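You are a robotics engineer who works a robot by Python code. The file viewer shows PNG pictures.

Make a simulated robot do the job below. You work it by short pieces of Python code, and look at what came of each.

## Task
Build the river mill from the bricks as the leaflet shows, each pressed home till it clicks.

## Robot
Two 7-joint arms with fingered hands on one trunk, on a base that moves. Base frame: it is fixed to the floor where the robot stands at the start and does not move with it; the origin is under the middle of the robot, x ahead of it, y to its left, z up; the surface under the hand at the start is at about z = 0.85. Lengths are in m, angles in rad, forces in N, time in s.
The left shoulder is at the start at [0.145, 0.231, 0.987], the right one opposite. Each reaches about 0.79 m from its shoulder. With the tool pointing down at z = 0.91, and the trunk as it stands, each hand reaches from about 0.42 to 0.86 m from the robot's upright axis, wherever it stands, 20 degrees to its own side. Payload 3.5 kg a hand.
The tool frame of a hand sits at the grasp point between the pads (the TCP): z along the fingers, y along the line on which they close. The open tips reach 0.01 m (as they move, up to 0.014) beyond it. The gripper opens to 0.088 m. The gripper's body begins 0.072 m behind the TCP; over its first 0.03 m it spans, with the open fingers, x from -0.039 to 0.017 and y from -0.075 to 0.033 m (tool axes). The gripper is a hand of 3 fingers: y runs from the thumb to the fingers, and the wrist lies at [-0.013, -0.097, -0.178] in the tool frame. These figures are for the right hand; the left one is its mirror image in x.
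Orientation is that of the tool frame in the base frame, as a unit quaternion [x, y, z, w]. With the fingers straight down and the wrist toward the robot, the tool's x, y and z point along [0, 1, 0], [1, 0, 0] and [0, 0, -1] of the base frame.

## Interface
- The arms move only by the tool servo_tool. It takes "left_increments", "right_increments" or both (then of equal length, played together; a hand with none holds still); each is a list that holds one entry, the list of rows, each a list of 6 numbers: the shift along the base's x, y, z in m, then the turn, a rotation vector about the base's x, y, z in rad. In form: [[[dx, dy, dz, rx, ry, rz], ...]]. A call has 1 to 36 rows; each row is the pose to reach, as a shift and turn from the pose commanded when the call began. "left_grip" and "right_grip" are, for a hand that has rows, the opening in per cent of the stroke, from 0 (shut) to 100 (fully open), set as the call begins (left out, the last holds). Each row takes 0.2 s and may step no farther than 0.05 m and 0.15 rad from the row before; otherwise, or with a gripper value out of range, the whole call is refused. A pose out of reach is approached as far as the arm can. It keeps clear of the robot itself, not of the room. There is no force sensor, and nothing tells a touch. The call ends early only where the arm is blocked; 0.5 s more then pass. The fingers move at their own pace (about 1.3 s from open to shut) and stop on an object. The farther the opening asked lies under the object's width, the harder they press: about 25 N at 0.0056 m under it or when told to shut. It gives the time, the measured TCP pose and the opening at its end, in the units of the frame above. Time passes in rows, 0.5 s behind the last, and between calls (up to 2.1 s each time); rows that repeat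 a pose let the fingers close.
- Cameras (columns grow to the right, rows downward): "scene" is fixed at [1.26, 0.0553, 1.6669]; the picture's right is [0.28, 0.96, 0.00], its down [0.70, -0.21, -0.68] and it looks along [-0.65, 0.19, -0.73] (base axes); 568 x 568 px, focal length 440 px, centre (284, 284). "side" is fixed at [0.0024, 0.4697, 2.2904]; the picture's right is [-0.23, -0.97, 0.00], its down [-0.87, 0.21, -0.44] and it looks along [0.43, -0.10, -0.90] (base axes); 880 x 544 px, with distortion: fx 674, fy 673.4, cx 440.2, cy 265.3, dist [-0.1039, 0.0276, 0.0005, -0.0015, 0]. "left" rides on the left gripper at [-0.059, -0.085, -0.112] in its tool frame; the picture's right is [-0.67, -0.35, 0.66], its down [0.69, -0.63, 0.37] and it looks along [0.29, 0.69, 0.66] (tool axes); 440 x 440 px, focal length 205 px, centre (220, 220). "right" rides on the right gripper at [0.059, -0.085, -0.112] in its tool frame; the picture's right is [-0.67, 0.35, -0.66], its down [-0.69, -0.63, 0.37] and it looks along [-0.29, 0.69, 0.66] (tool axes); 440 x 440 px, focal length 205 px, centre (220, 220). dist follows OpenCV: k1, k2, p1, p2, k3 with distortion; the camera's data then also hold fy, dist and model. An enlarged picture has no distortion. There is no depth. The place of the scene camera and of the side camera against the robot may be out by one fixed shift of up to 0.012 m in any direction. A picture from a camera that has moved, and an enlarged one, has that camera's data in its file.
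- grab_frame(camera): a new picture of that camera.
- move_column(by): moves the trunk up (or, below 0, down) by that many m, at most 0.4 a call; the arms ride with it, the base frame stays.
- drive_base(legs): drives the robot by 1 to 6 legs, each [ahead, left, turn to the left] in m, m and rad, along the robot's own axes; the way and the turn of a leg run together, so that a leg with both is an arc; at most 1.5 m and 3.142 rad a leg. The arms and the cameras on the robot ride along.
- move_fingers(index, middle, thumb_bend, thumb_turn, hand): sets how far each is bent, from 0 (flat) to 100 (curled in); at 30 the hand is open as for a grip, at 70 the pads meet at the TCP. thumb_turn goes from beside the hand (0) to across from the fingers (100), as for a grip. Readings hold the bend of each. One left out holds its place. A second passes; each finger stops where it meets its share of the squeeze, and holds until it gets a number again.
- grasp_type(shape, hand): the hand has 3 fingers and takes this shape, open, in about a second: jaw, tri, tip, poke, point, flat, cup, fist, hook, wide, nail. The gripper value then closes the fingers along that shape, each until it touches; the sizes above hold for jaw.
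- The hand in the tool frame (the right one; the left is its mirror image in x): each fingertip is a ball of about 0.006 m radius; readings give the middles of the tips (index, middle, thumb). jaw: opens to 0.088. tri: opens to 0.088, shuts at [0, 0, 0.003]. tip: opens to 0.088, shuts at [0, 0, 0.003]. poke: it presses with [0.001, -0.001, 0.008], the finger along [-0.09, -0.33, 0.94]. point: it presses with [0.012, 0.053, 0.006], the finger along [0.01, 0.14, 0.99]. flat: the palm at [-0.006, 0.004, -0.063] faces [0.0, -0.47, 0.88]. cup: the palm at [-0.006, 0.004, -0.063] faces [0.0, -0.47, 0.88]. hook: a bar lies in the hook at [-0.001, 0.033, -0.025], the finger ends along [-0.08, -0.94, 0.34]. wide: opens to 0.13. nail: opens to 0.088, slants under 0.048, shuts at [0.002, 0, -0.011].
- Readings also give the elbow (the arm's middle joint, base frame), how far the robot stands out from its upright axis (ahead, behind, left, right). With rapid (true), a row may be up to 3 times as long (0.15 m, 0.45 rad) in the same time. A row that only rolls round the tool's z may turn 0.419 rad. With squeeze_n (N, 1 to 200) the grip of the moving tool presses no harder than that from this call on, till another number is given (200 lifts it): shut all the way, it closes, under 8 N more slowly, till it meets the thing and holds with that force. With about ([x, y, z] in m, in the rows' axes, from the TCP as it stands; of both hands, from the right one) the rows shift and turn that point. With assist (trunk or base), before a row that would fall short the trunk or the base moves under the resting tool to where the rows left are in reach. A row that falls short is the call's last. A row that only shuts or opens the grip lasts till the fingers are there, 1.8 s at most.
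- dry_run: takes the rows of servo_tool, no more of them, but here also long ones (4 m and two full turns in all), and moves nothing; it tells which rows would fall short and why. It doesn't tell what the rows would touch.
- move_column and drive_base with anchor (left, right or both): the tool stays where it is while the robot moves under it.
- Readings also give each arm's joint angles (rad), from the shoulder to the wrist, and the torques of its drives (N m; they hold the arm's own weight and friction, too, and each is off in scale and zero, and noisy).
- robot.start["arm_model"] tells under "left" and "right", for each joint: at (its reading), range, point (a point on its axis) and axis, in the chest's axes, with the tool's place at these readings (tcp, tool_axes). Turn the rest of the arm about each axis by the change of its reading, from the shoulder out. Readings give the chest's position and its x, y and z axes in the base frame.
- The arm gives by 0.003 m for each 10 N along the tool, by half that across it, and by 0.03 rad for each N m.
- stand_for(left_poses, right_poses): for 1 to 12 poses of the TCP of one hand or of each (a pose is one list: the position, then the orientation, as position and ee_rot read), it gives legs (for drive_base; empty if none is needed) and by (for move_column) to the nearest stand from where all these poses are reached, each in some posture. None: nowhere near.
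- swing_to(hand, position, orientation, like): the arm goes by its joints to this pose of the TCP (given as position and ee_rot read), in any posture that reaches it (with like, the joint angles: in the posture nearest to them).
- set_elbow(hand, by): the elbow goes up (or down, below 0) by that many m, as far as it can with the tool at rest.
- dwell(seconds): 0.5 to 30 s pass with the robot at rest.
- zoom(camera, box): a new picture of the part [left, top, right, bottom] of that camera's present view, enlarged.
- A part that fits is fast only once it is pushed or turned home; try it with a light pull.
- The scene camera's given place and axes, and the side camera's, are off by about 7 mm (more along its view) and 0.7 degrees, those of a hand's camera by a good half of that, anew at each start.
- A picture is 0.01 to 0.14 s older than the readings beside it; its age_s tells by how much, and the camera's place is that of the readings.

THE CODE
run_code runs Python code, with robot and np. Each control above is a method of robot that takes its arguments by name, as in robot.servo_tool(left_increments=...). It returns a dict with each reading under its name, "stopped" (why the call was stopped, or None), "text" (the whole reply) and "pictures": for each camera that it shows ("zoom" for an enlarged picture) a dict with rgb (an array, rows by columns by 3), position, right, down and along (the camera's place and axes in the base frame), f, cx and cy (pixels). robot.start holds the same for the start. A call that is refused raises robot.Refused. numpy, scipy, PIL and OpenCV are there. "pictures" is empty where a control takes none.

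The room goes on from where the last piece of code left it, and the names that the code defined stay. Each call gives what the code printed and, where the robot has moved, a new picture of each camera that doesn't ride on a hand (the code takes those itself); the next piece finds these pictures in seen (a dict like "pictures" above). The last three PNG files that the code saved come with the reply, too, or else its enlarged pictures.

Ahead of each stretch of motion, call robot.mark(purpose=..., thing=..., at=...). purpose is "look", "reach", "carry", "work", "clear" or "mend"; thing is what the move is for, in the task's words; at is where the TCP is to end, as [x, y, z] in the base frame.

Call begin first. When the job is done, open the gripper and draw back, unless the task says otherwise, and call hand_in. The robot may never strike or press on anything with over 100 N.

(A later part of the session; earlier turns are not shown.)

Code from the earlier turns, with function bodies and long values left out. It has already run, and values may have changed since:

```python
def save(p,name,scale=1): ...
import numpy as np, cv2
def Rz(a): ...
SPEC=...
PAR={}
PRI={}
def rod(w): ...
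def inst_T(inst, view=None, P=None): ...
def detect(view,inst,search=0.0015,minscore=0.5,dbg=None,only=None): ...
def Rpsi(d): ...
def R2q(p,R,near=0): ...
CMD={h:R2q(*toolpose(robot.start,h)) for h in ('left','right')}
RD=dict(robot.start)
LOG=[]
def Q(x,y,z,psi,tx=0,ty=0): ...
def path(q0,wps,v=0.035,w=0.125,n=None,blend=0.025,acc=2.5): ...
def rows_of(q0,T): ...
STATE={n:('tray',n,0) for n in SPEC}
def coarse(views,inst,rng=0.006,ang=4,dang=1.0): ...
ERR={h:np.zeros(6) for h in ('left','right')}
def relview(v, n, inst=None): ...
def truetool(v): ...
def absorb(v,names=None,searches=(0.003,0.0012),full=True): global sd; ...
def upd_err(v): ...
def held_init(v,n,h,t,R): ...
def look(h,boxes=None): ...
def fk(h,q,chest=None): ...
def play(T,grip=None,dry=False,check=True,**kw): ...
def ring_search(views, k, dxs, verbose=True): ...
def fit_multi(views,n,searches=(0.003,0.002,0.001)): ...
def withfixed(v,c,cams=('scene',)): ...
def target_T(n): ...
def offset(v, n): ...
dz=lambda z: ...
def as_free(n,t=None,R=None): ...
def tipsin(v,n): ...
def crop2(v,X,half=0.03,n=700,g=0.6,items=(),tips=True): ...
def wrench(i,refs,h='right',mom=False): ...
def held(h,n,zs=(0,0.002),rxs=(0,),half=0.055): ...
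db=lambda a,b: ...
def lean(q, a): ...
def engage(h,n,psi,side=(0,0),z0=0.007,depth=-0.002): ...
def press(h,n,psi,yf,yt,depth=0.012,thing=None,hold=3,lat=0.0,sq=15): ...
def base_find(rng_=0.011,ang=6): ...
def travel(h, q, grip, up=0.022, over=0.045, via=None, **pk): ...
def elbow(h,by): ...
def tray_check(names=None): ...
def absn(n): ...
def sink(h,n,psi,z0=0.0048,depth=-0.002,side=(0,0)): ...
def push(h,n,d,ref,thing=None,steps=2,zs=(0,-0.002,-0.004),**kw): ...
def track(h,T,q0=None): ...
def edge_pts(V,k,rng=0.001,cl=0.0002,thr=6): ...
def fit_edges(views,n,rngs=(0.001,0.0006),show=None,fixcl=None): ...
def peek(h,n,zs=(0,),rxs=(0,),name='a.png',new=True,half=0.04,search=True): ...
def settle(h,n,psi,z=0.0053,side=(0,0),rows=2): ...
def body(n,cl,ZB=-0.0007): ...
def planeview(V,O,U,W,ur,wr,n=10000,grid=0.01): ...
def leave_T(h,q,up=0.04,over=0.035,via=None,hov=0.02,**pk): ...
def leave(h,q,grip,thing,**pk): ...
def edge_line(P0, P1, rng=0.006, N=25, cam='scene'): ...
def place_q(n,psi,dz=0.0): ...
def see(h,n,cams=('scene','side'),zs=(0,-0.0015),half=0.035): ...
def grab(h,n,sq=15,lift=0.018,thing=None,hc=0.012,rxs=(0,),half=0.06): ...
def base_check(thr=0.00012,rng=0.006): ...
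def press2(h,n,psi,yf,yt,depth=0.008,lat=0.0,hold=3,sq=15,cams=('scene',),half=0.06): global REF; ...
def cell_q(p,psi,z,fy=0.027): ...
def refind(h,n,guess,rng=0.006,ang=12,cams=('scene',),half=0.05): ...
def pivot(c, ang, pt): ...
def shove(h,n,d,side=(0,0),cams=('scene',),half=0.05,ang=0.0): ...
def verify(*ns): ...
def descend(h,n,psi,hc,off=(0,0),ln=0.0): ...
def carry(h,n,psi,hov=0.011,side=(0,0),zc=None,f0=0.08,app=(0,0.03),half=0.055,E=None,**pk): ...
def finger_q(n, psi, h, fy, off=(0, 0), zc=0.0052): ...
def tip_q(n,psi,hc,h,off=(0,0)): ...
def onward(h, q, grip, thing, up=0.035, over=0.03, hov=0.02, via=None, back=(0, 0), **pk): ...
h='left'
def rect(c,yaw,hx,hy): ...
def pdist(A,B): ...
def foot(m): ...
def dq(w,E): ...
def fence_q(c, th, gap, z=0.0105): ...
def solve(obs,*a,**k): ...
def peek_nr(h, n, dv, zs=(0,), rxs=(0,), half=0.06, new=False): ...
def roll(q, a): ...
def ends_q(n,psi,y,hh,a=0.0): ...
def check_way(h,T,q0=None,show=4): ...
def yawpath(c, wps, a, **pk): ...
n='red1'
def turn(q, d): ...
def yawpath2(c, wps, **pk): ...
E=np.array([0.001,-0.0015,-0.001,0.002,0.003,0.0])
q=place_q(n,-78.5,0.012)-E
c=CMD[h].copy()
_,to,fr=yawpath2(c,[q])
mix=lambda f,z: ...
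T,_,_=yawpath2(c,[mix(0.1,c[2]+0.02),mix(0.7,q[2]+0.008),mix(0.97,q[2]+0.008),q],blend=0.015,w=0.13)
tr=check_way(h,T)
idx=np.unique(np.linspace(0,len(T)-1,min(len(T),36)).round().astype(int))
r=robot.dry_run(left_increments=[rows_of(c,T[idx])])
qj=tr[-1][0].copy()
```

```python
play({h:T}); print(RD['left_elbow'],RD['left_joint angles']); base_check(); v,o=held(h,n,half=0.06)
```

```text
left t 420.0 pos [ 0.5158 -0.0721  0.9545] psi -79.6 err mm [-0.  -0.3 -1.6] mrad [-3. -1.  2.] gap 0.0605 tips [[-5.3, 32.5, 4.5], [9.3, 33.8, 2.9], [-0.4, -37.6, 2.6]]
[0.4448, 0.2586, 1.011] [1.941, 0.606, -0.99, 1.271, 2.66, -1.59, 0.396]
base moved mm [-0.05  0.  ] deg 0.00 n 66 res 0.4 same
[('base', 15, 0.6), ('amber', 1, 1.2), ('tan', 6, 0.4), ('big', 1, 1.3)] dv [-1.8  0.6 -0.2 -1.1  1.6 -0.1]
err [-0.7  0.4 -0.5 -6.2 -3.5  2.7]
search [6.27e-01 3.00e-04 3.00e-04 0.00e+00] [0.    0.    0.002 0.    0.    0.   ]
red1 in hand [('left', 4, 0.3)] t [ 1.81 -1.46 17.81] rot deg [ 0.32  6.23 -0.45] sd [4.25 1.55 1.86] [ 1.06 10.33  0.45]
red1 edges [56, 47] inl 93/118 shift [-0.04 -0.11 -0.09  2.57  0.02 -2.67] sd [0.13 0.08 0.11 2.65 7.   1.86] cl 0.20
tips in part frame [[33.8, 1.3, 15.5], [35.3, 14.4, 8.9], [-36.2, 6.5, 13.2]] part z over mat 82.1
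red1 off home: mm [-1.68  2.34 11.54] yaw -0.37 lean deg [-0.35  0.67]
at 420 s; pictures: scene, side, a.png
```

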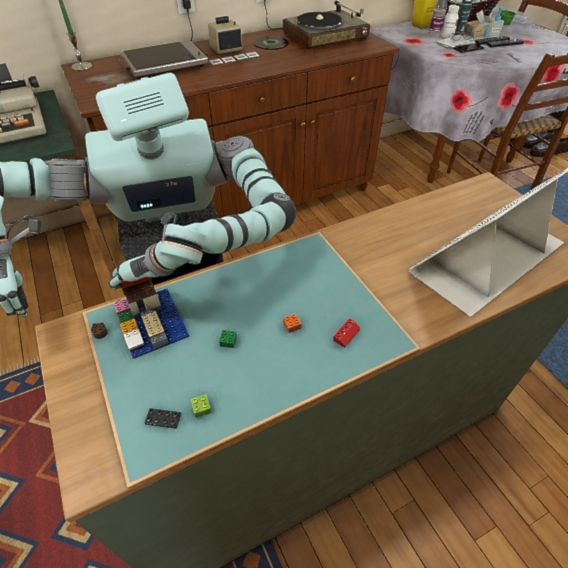

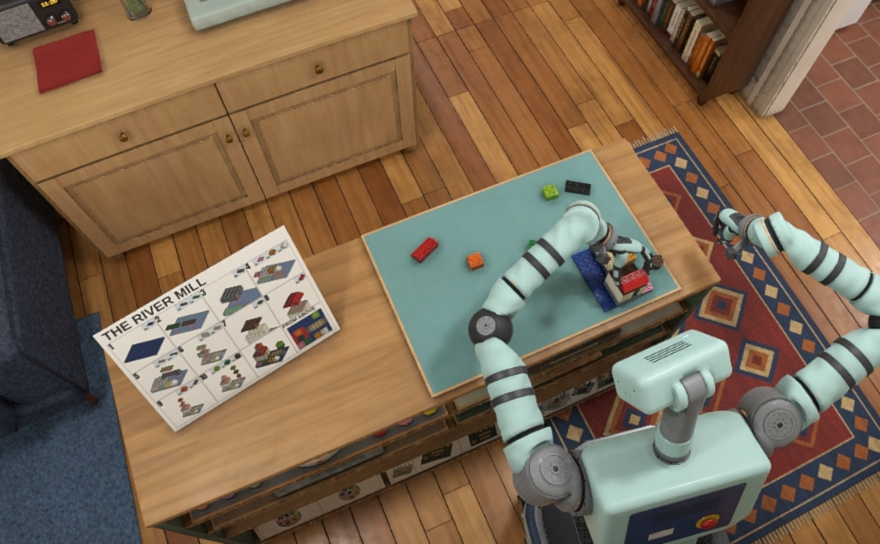

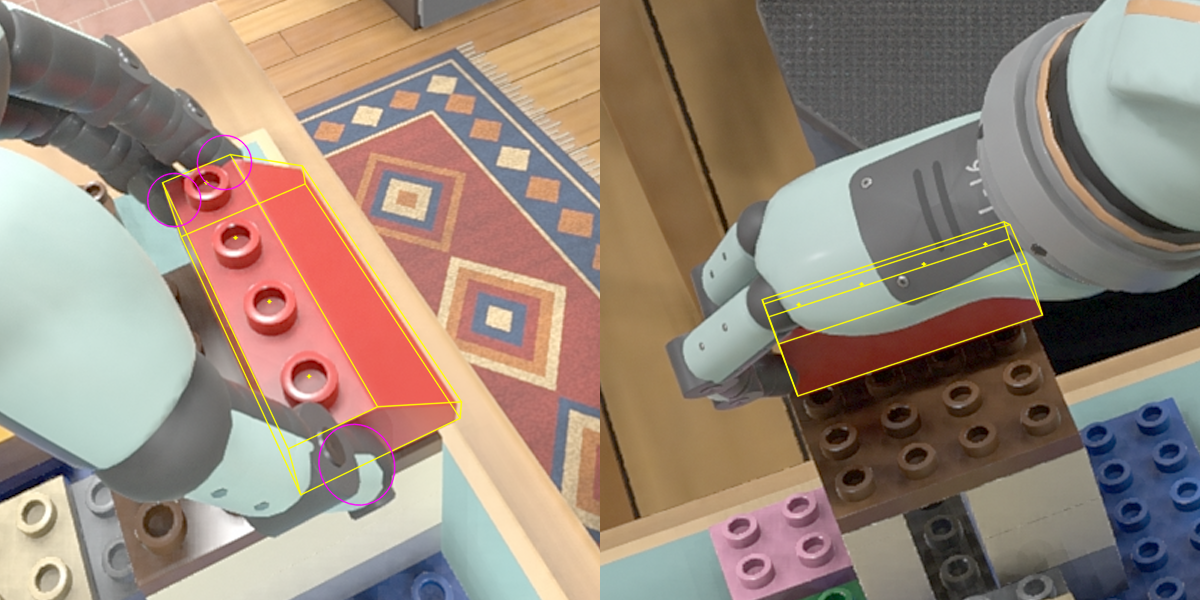

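```python
CAMS=('scene','side')
def peek(h,n,zs=(0,),rxs=(0,),name='a.png',new=True,half=0.04,search=True):
    v=look(h); absorb(v,[m for m in absn(n) if m!='round' or STATE[m][0]=='on'],full=False); print('err',((R2q(*truetool(v),near=CMD[h][5])-CMD[h])*1e3).round(1))
    if new or STATE[n][0]!='hand':
        t,R=relview(v,n); k=held_init(v,n,h,t,R)
    k=STATE[n]; vv=withfixed(v,inst_T(k,v)[0]+[0,0,0.012],CAMS); v['vv']=vv
    if search: ring_search(vv,k,[np.array([0,0,z,rx,0,0]) for z in zs for rx in rxs])
    fit_multi(vv,n)
    if SPEC[n][3]!='round': fit_edges(vv,n,fixcl=0.0002); PRI[k]=(PAR[k].copy(),PRI[k][1])
    tipsin(v,n); c=inst_T(k,v)[0]+[0,0,0.006]
    save(np.hstack([crop2(V_,c,half,560,items=[k]) for V_ in vv]),name); return v
v,o=held(h,n,zs=(0,))
```

```text
[('base', 15, 0.6), ('amber', 1, 1.2), ('tan', 6, 0.4), ('big', 1, 1.3)] dv [-1.8  0.5 -0.2 -1.1  1.6 -0.1]
err [-0.7  0.4 -0.5 -6.2 -3.5  2.7]
search [1.1633 0.     0.     0.    ] [0 0 0 0 0 0]
red1 in hand [('left', 4, 0.3)] t [ 1.8  -1.48 17.8 ] rot deg [ 0.34  6.22 -0.46] sd [4.25 1.55 1.86] [ 1.06 10.33  0.45]
red1 edges [56, 49, 80] inl 174/202 shift [ 0.43 -0.23 -0.46  2.48 22.87 -1.18] sd [0.08 0.07 0.06 2.31 4.1  1.69] cl 0.35
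tips in part frame [[34.0, 1.1, 15.4], [35.4, 14.0, 8.4], [-36.1, 6.2, 13.0]] part z over mat 82.1
red1 off home: mm [-1.09  2.47 11.61] yaw -0.43 lean deg [-1.65  0.71]
at 420 s; pictures: a.png
```

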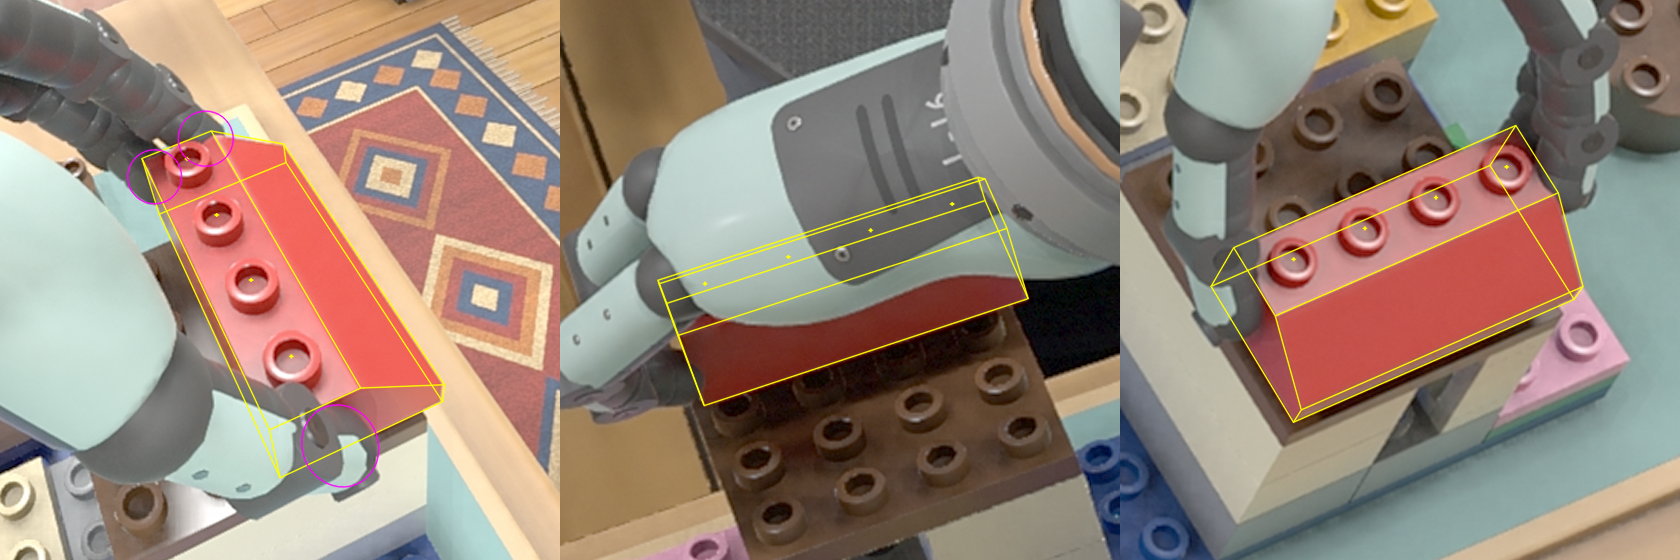

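```python
v,o=settle(h,n,-78.5,z=0.0058)
```

```text
left t 421.0 pos [ 0.517  -0.0735  0.9487] psi -78.8 err mm [-0.9  0.5 -1.4] mrad [-6. -6.  4.] gap 0.0605 tips [[-5.3, 32.5, 4.5], [9.3, 33.8, 2.9], [-0.4, -37.6, 2.6]]
[('base', 12, 0.4), ('amber', 1, 1.5), ('arch', 1, 0.9), ('tan', 4, 0.4), ('big', 1, 0.7)] dv [-1.5  0.7 -0.4 -0.3  1.5  0.8]
err [-1.   0.2 -0.6 -6.4 -7.6  2.3]
search [ 1.2436e+00  0.0000e+00 -3.0000e-04  0.0000e+00] [0 0 0 0 0 0]
red1 in hand [('left', 4, 0.4), ('side', 2, 0.3)] t [ 2.3  -1.59 17.59] rot deg [ 0.44  7.53 -0.47] sd [4.18 0.16 1.14] [ 0.21 10.33  0.16]
red1 edges [55, 35, 82] inl 160/191 shift [ 0.03  0.04 -0.18 -2.69  4.77  0.81] sd [0.09 0.09 0.07 2.73 4.21 2.15] cl 0.20
tips in part frame [[33.9, 1.1, 15.4], [35.2, 14.0, 8.4], [-36.2, 6.2, 13.3]] part z over mat 76.0
red1 off home: mm [-0.23 -0.38  5.49] yaw 0.01 lean deg [-0.5   0.29]
at 421 s; pictures: scene, side, a.png
```

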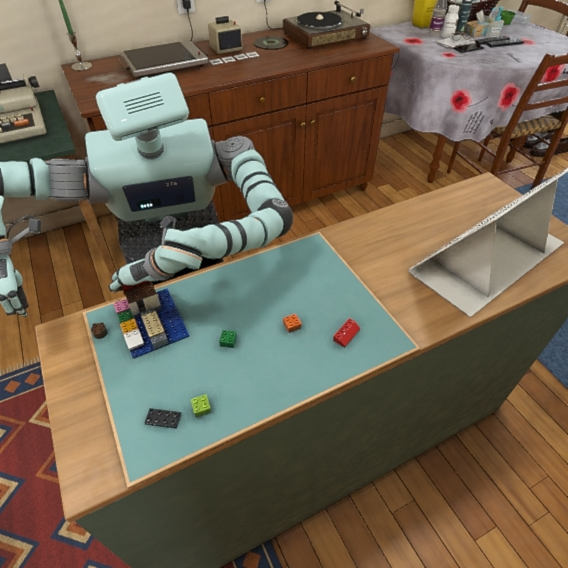

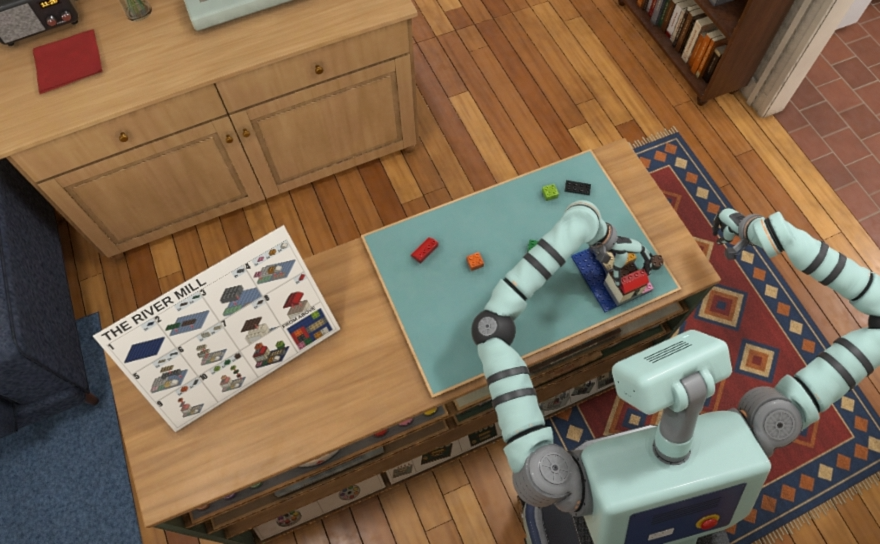

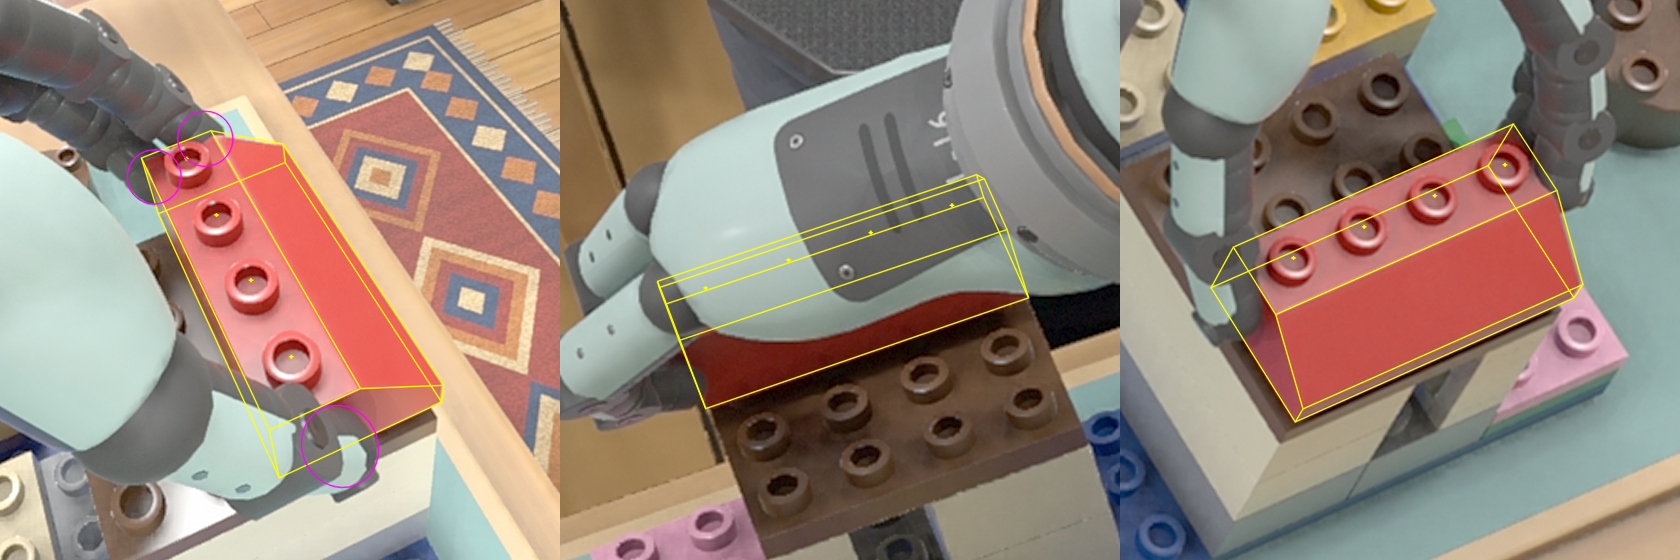

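```python
REF=len(LOG)-1
q=place_q(n,-78.5,0)-ERR[h]
play({h:np.array([q+dz(0.0048),q+dz(0.003),q+dz(0.0008)+db(-0.0003,0),q+dz(-0.001)+db(-0.0007,0)])})
print('force',wrench(len(LOG)-1,[REF],h)[0]); base_check(); v=peek(h,n,zs=(0,-0.002),new=False,half=0.055); o=offset(v,n)
```

```text
left t 422.1 pos [ 0.5193 -0.0748  0.9453] psi -79.1 err mm [ 1.8 -1.   1.8] mrad [-10.  -7.  -2.] gap 0.0603 tips [[-5.3, 32.5, 4.5], [9.3, 33.3, 3.0], [-0.5, -38.2, 2.8]]
force [-4.8 -2.3 -8.9]
base moved mm [0.08 0.04] deg 0.01 n 65 res 0.3 same
[('base', 13, 0.5), ('amber', 1, 1.0), ('arch', 1, 1.9), ('tan', 4, 0.4)] dv [-1.4  0.5  0.3  1.   2.   0.2]
err [ 0.1 -0.4  2.3 -8.4 -8.7  2.5]
search [ 1.1674e+00 -6.0000e-04 -1.2000e-03  0.0000e+00] [ 0.     0.    -0.002  0.     0.     0.   ]
red1 in hand [('left', 3, 0.6), ('side', 3, 0.4)] t [ 1.74 -2.38 16.21] rot deg [ 0.7   7.93 -0.59] sd [4.17 0.15 1.17] [ 0.2  10.33  0.23]
red1 edges [56, 35, 81] inl 159/191 shift [ -0.27   0.11   0.1   -2.62 -12.63  -0.9 ] sd [0.08 0.09 0.06 2.51 4.14 2.01] cl 0.20
tips in part frame [[34.5, 1.0, 14.2], [35.5, 13.9, 7.2], [-36.1, 6.0, 11.6]] part z over mat 73.8
red1 off home: mm [ 0.18 -0.01  3.29] yaw 0.09 lean deg [ 0.56 -0.22]
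at 422 s; pictures: scene, side, a.png
```

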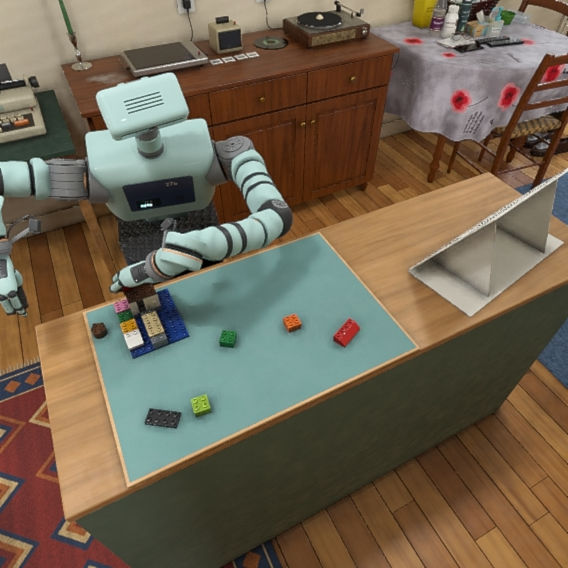

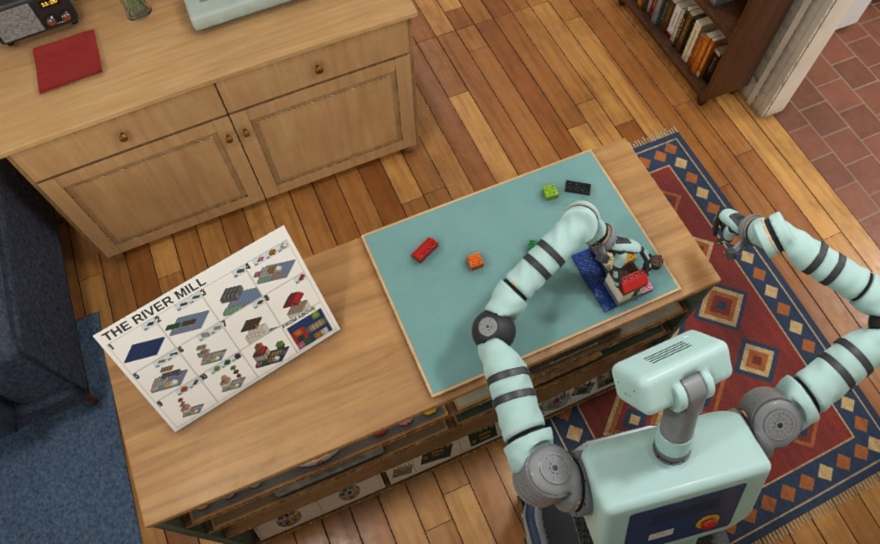

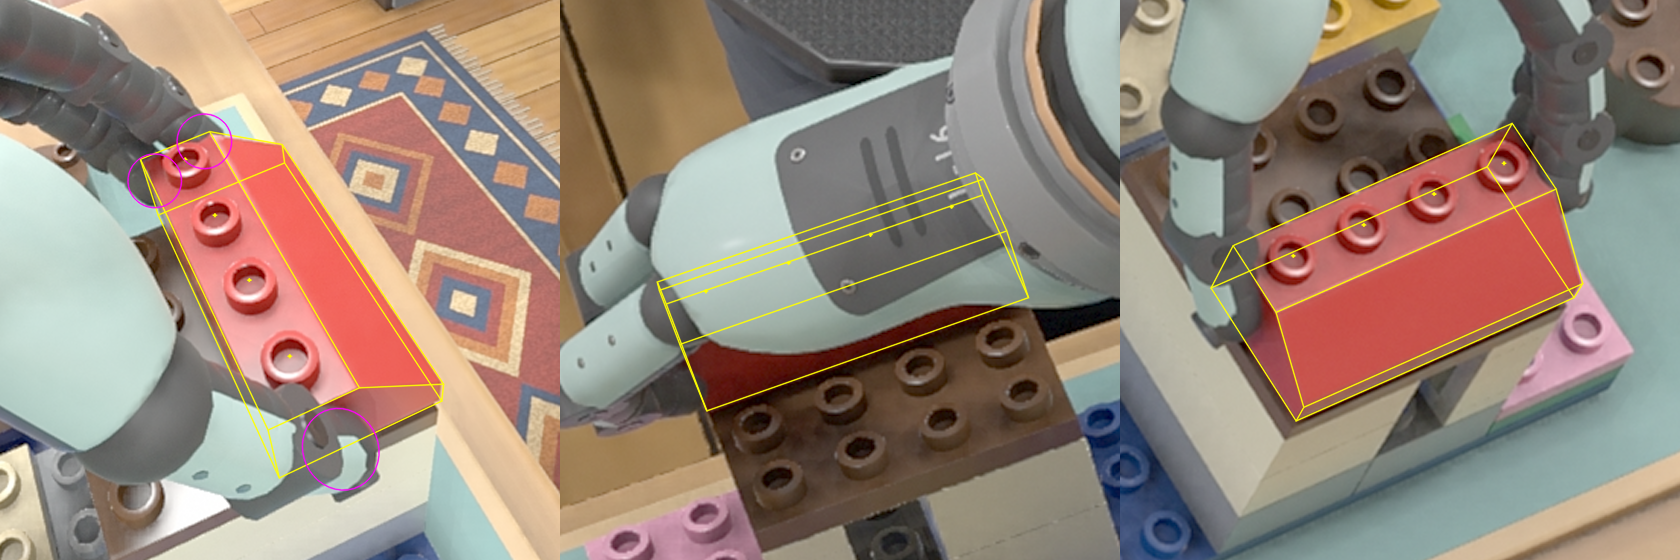

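```python
def ridge_q(n,psi,fx,half=0.016,y=0.0):
    # thumb and one finger (at tool x = fx) on the slope's middle line; pose at first touch with the part at home
    t,R=target_T(n); yaw=np.degrees(np.arctan2(R[1,0],R[0,0])); ps=yaw+180*np.round((psi-yaw)/180)
    g2=np.sqrt(4*half**2-fx**2); ps-=np.degrees(np.arctan2(fx,g2))
    return Q(*(t+R@[0,y,0.0285]-Rpsi(ps)@[fx/2,0,0]),ps),float((g2-0.0125)/0.000885)
q,g=ridge_q(n,-78.5,0.009); E=np.array([0.0003,-0.0012,-0.001,0.0,0.002,0.002]); q=q-E; c=CMD[h].copy(); print(q,g)
hov=q+dz(0.0105); m1=c+dz(0.012); m1[3:]=c[3:]+(hov[3:]-c[3:])*0.15; m2=c+(hov-c)*0.6; m2[2]=hov[2]+0.002
T1=np.array([c+dz(0.001),c+dz(0.004),m1,m1+(m2-m1)*0.5+dz(0.004),m2]); T2=path(m2,[hov],n=3,acc=1.5)
print(np.linalg.norm(np.diff(np.vstack([c,T1,T2])[:,3:],axis=0),axis=1).round(3),np.vstack([T1,T2])[:,2]-c[2]); tr=check_way(h,np.vstack([T1,T2]))
```

```text
[ 0.50425287 -0.07215758  0.95772984  0.         -0.002      -1.65899816] 20.57435600629172
[0.    0.    0.102 0.152 0.152 0.07  0.151 0.05 ] [0.001      0.004      0.012      0.02335264 0.02670528 0.02618676
 0.02507565 0.02470528]
rows 8 elbow min 0.991 margin (np.float64(0.2), np.int64(5))
   0 [ 0.52 -0.07  0.94 -0.12  0.6  -1.38] [ 1.87  0.59 -0.92  1.24  2.66 -1.67  0.43] [0.44 0.26 0.99]
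   4 [ 0.51 -0.07  0.97 -0.05  0.24 -1.55] [ 1.95  0.62 -0.88  1.4   2.48 -1.66  0.3 ] [0.44 0.27 1.02]
   7 [ 0.5  -0.07  0.97  0.   -0.   -1.66] [ 1.96  0.64 -0.87  1.53  2.34 -1.66  0.22] [0.44 0.27 1.02]
at 422 s; pictures: none, as the robot has not moved
```

```python
hov=q+dz(0.0115); m1=c+dz(0.012); m1[3:]=c[3:]+(hov[3:]-c[3:])*0.12; m2=c+(hov-c)*0.62; m2[2]=hov[2]+0.003
T1=np.array([c+dz(0.001),c+dz(0.004),m1,m1+(m2-m1)/3+dz(0.005),m1+(m2-m1)*2/3+dz(0.004),m2]); T2=np.array([m2+(hov-m2)*f for f in (0.42,0.8,1.0)])
robot.mark(purpose='work',thing='red roof slope',at=[float(x) for x in (q+dz(-0.008))[:3]])
play({h:T1},{h:84}); play({h:T2},{h:g}); REF=len(LOG)-1
base_check(); t,R=target_T(n); as_free(n,t+[0,0,0.003],R); v,o=see(h,n,cams=('scene','side'),zs=(0,0.001),half=0.05); upd_err(v)
```

```text
left t 423.6 pos [ 0.5105 -0.0737  0.9721] psi -88.6 err mm [ 1.2 -0.9 -0.1] mrad [-3. -8.  6.] gap 0.0742 tips [[-5.2, 42.7, 3.9], [8.8, 43.4, 2.6], [0.5, -42.7, 3.3]]
left t 424.7 pos [ 0.5055 -0.0733  0.9682] psi -94.9 err mm [ 1.2 -1.1 -1. ] mrad [-4. -4.  2.] gap 0.0223 tips [[-5.0, 18.0, 3.5], [8.7, 16.5, 2.4], [0.7, -17.8, 2.9]]
base moved mm [0.08 0.03] deg 0.02 n 67 res 0.4 same
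[('base', 23, 0.6), ('amber', 3, 0.9), ('white', 2, 0.6), ('arch', 2, 0.7), ('tan', 8, 0.3), ('big', 2, 1.3)] dv [-2.2 -0.5  0.2 -0.5  1.9 -0.5]
err [-0.4  0.2 -0.6 -5.4 -5.2  1. ]
score 1.10 [('left', 1, 0.8), ('scene', 4, 0.6)]
red1 edges [76, 85, 65] inl 213/243 shift [-0.32 -0.32  0.22 -7.21 15.1   6.19] sd [0.04 0.05 0.05 2.08 2.76 1.23] cl 0.20
red1 off home: mm [ 0.08 -0.2   3.17] yaw 0.04 lean deg [ 1.19 -0.35]
tips in part frame [[12.7, -15.4, 33.5], [15.1, -1.9, 35.0], [-20.0, 0.2, 34.1]] part z over mat 73.7
at 425 s; pictures: scene, side, a.png
```

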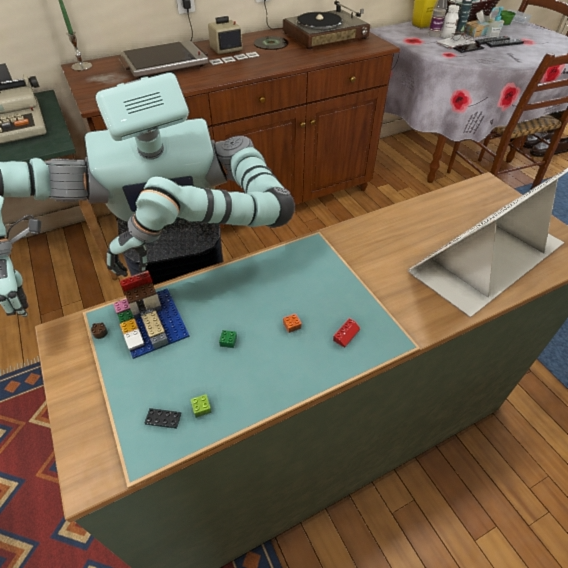

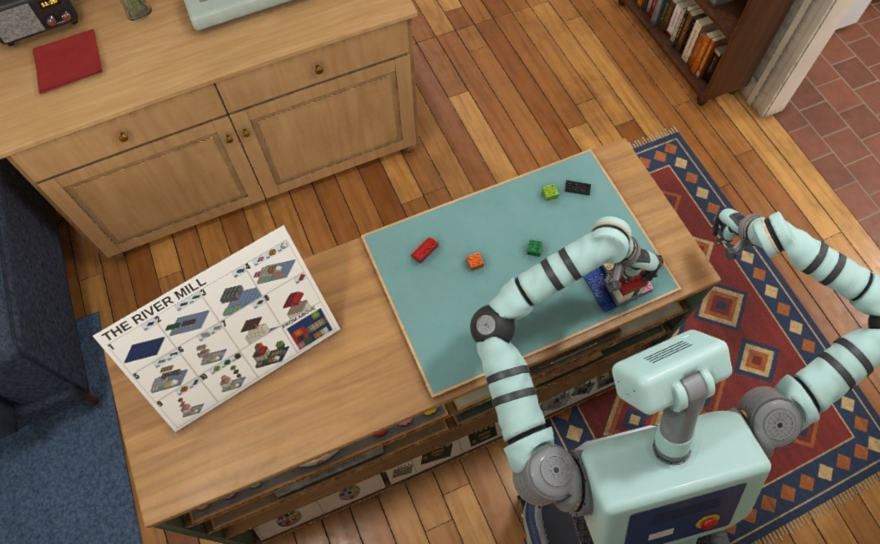

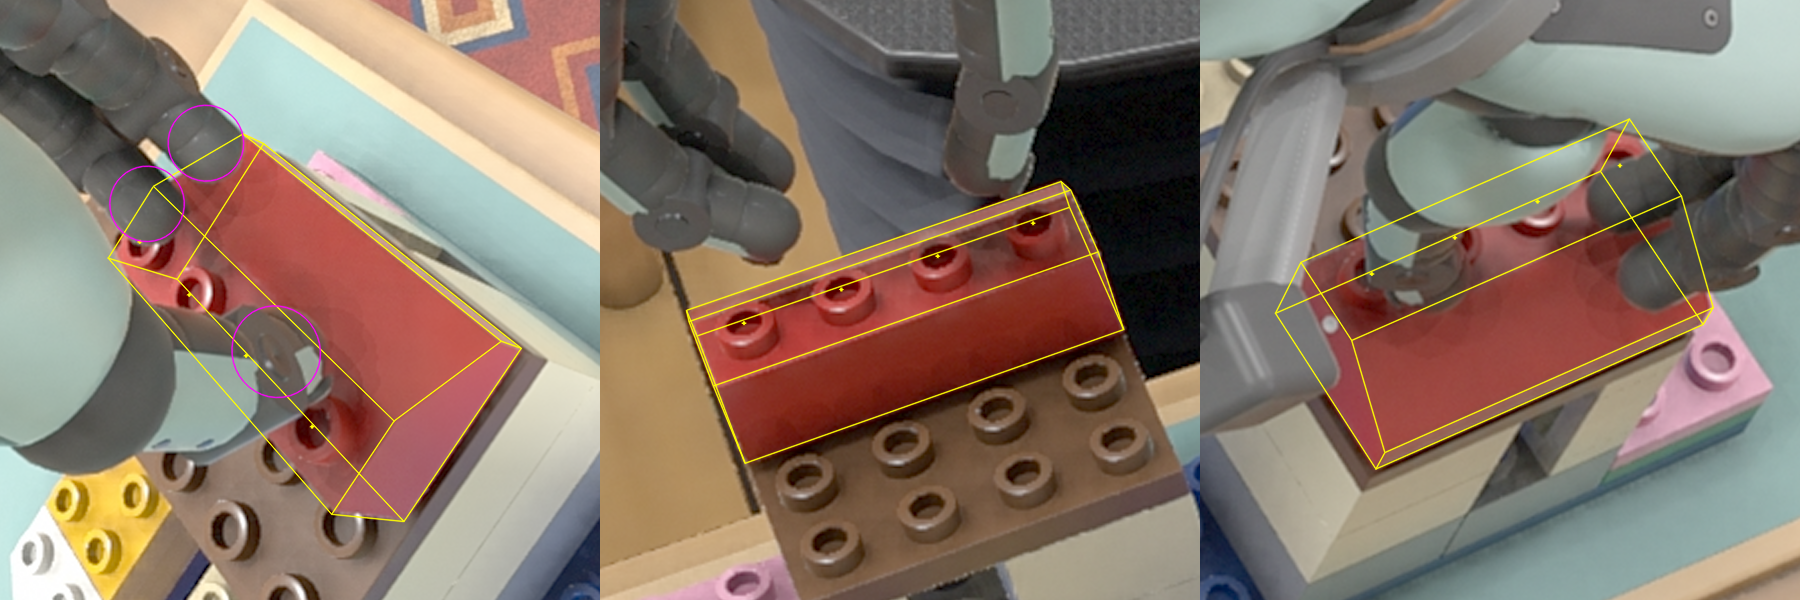

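```python
q,g=ridge_q(n,-78.5,0.009,y=0.0005); q=q-ERR[h]; q[5]+=np.radians(2); print(q-CMD[h])
play({h:np.array([q+dz(0.006),q+dz(0.0015),q+dz(-0.003),q+dz(-0.0075)])})
print('force',wrench(len(LOG)-1,[REF],h)[0]); base_check(); t,R=target_T(n); as_free(n,t,R); v,o=see(h,n,cams=('scene','side'),zs=(0,0.001,0.002,0.003),half=0.05)
```

```text
[ 0.00120588 -0.0012713  -0.01187465  0.00544336  0.00718514  0.03592376]
left t 426.0 pos [ 0.5043 -0.0741  0.9573] psi -93.0 err mm [-1.2 -0.7  7.4] mrad [ -2. -11.   0.] gap 0.019 tips [[-4.9, 14.9, 3.7], [9.2, 14.1, 2.6], [1.5, -15.7, 2.3]]
force [ -2.3  -3.2 -25.1]
base moved mm [0.1  0.03] deg 0.02 n 66 res 0.3 NEW
[('base', 23, 0.6), ('bplate', 1, 8.9), ('amber', 2, 1.2), ('white', 2, 0.7), ('arch', 2, 0.8), ('tan', 8, 0.4), ('big', 3, 0.9)] dv [-2.1 -0.7 -0.6 -1.7  0.  -0.7]
err [-2.  -0.7  7.6 -3.6 -9.8  0.8]
score 0.89 [('left', 1, 0.2), ('scene', 4, 0.9)]
red1 edges [56, 79, 56] inl 140/206 shift [ -0.54  -0.28   0.42 -11.39  31.8    7.21] sd [0.07 0.06 0.07 2.37 4.15 1.83] cl 0.20
red1 off home: mm [-0.95  0.47  0.87] yaw -0.98 lean deg [1.61 0.92]
tips in part frame [[13.5, -13.6, 24.0], [16.0, 0.3, 25.5], [-14.7, -0.4, 26.3]] part z over mat 71.4
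at 426 s; pictures: scene, side, a.png
```

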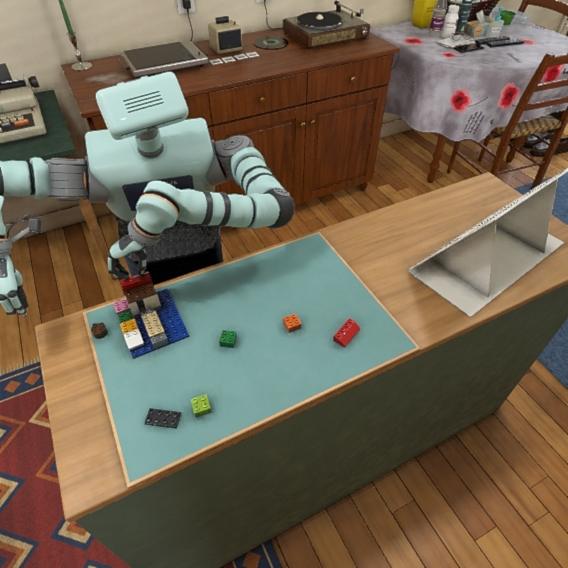

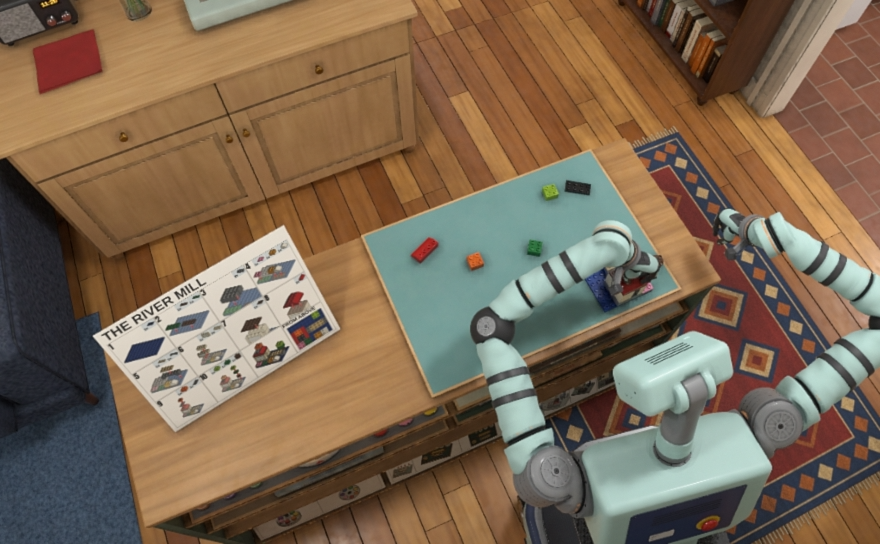

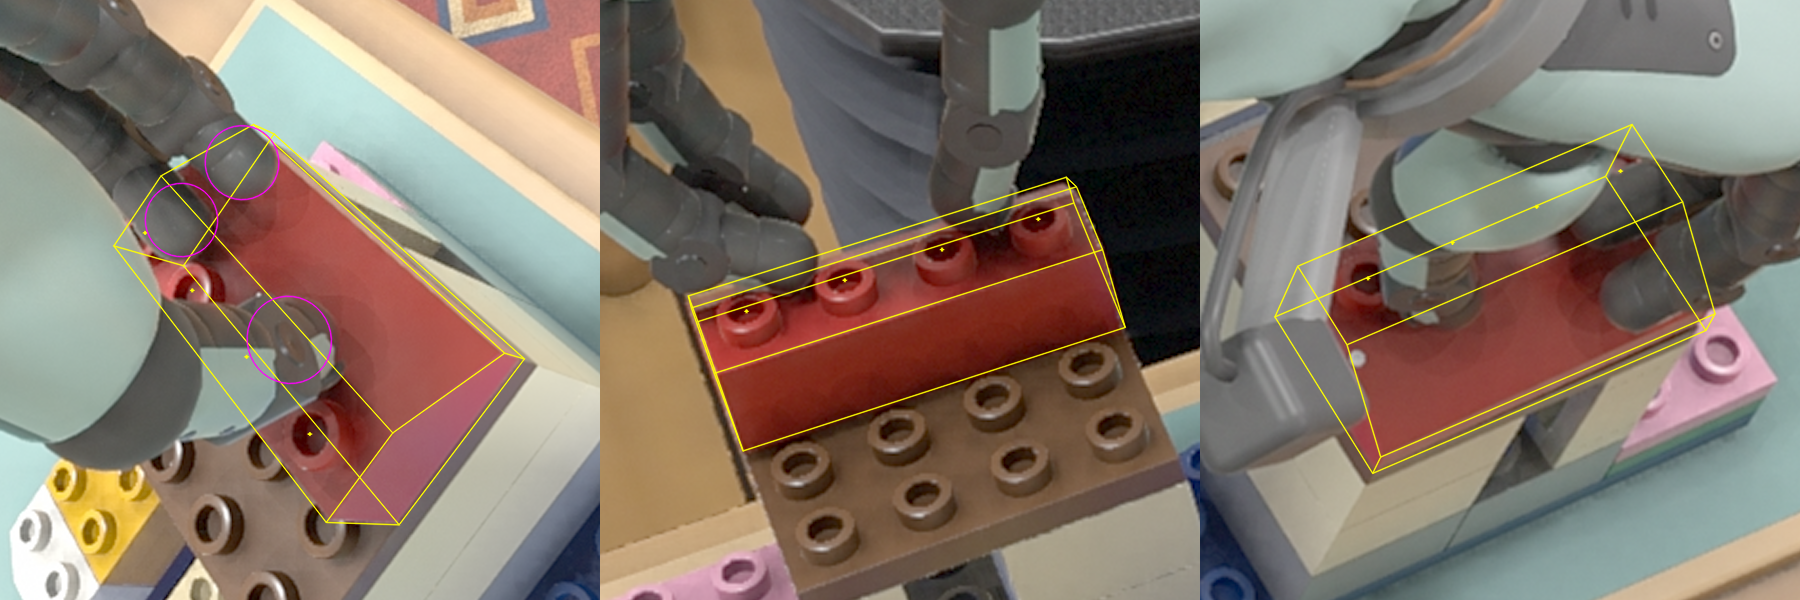

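```python
def see_tilt(h,n,v,starts,half=0.05):
    # refit of a pressed part from several tilted starts
    vv=v['vv']; t0,R0_=target_T(n); best=None
    for z,ra,rb in starts:
        Rb=inst_T(STATE['base'])[1]; k=as_free(n,t0+[0,0,z],rod(Rb@[ra,rb,0])@R0_)
        for s in (0.002,0.001):
            ob=[o for V in vv for o in [detect(V,k,s)] if o]
        sc=coarse(vv,k,0.0009,0,1.0)[0]
        if best is None or sc>best[0]: best=(sc,k,(z,ra,rb))
    STATE[n]=k=best[1]; print('start',best[0].round(2),best[2]); fit_edges(vv,n,fixcl=0.0002); fit_edges(vv,n,fixcl=0.0002); o=offset(v,n); tipsin(v,n)
    save(np.hstack([crop2(V_,t0+[0,0,0.008],half,600,items=[k]) for V_ in vv]),'a.png'); return o
o=see_tilt(h,n,v,[(0,0,0),(0.0015,0.045,0),(0.0015,-0.045,0),(0.0015,0,0.09),(0.003,0,0),(0.0008,-0.025,0),(0.002,-0.035,0.03)])
save(crop2(v['vv'][1],target_T(n)[0]+[0,0,0.004],0.045,900),'b.png')
```

```text
start 0.99 (0.0008, -0.025, 0)
red1 edges [67, 77, 60] inl 187/221 shift [ 0.26 -0.18  0.24 -8.5  -9.55  2.19] sd [0.04 0.06 0.06 2.51 2.97 1.37] cl 0.20
red1 edges [66, 76, 59] inl 186/218 shift [-0.   -0.    0.01 -0.57  0.33  0.02] sd [0.04 0.06 0.06 2.55 2.95 1.38] cl 0.20
red1 off home: mm [ 0.22 -0.23  1.05] yaw 0.12 lean deg [-0.42  2.05]
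tips in part frame [[13.0, -14.2, 24.0], [15.8, -0.3, 25.0], [-14.9, -0.3, 26.4]] part z over mat 71.6
at 426 s; pictures: a.png, b.png
```

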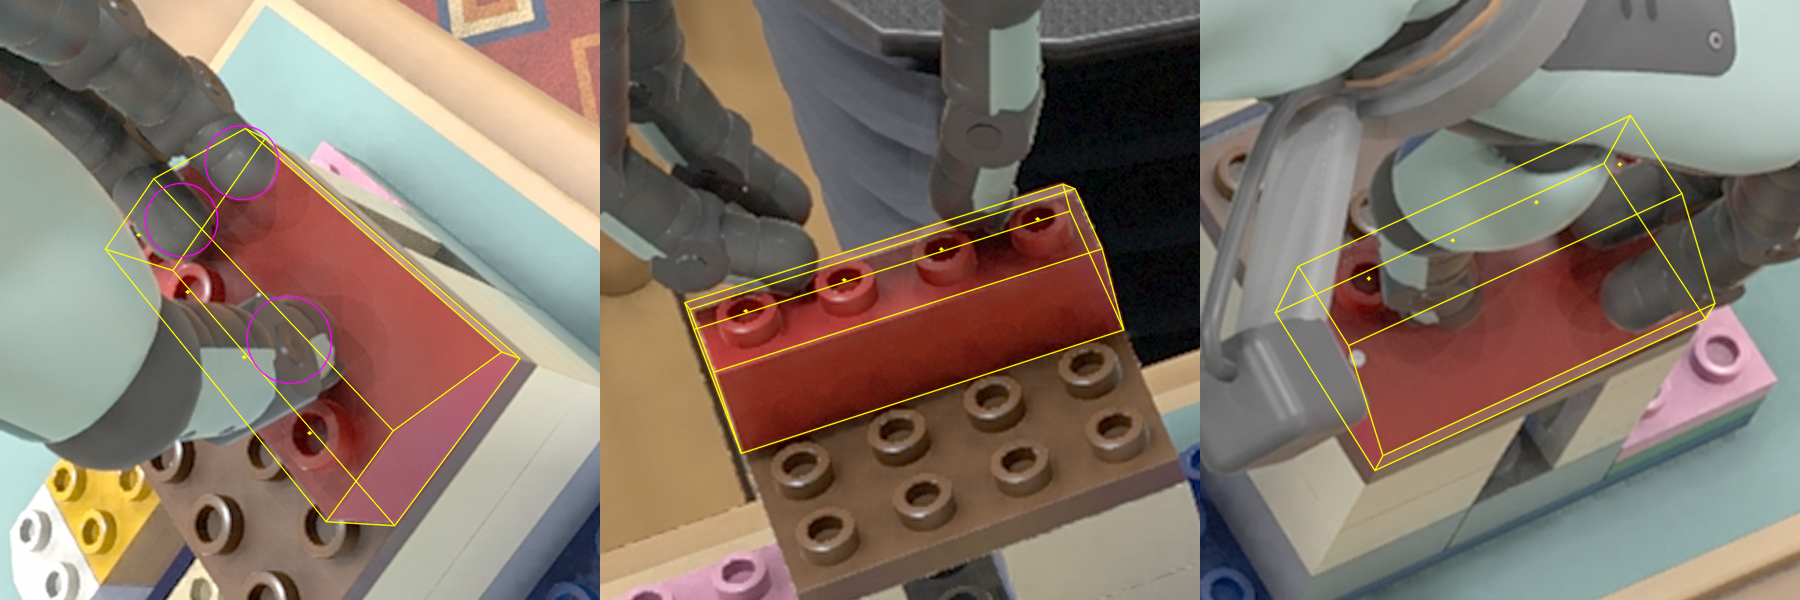

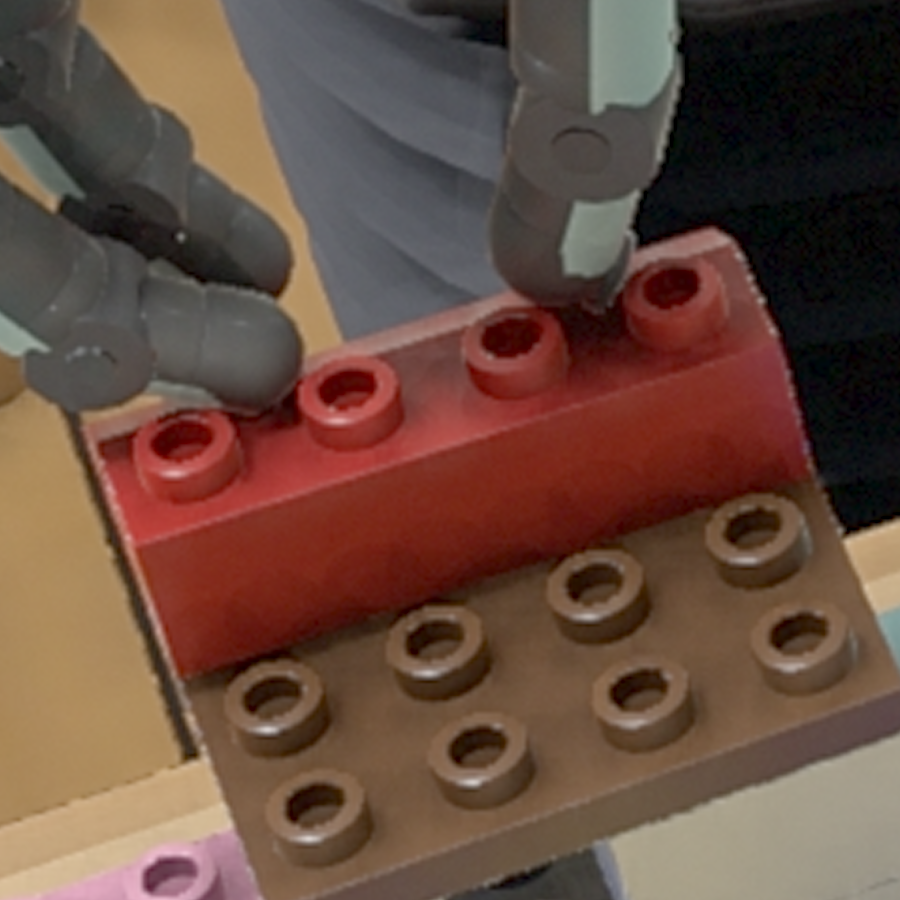

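```python
c=CMD[h].copy(); q=pivot(c,0.085,np.array([0,-0.016,0.003]))+dz(-0.001)+db(0.0005,0)
play({h:np.array([c+(q-c)*0.5,q])})
print('force',wrench(len(LOG)-1,[REF],h)[0]); base_check(); t,R=target_T(n); as_free(n,t,R); v,o=see(h,n,cams=('scene','side'),zs=(0,0.001),half=0.05)
o=see_tilt(h,n,v,[(0,0,0),(0.001,-0.03,0),(0.001,0.03,0),(0.001,0,0.06),(0.001,0,-0.06)])
```

```text
left t 426.7 pos [ 0.5041 -0.0766  0.9568] psi -93.0 err mm [-1.8 -3.1  9.3] mrad [-12.  -7.   0.] gap 0.0156 tips [[-4.9, 14.9, 3.7], [9.1, 12.8, 2.4], [-0.3, -16.8, 3.0]]
force [ -1.4  -1.2 -27.6]
base moved mm [0.   0.01] deg -0.00 n 69 res 0.4 same
[('base', 23, 0.6), ('amber', 2, 1.1), ('white', 2, 0.3), ('arch', 2, 0.5), ('tan', 8, 0.6), ('big', 2, 1.9)] dv [-0.7  1.6 -0.  -1.2  1.3  0.8]
err [ -2.   -2.5   9.  -15.9  -5.5   0.2]
score 0.82 [('left', 1, 0.0), ('scene', 3, 0.8)]
red1 edges [58, 78, 45] inl 143/196 shift [-1.000e-02  4.300e-01 -1.900e-01  1.527e+01 -1.020e+01 -4.920e+00] sd [0.07 0.07 0.09 3.1  3.87 2.16] cl 0.20
red1 off home: mm [ 0.77 -0.5   0.46] yaw 1.35 lean deg [-0.54  0.73]
tips in part frame [[13.6, -14.8, 22.9], [15.5, -0.8, 24.2], [-15.5, -1.8, 26.2]] part z over mat 71.0
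start 0.82 (0, 0, 0)
red1 edges [62, 81, 37] inl 149/195 shift [ -0.78  -0.     0.14   4.3   35.6  -10.63] sd [0.08 0.07 0.07 2.77 4.51 1.81] cl 0.20
red1 edges [70, 85, 38] inl 157/208 shift [-0.27 -0.14  0.09 -5.73 13.88  6.1 ] sd [0.07 0.08 0.07 2.92 4.13 2.01] cl 0.20
red1 off home: mm [-1.06  0.06  0.23] yaw -0.27 lean deg [ 2.79 -0.48]
tips in part frame [[14.0, -13.9, 22.6], [15.5, 0.0, 24.8], [-15.5, -1.9, 26.1]] part z over mat 70.7
at 427 s; pictures: scene, side, a.png
```

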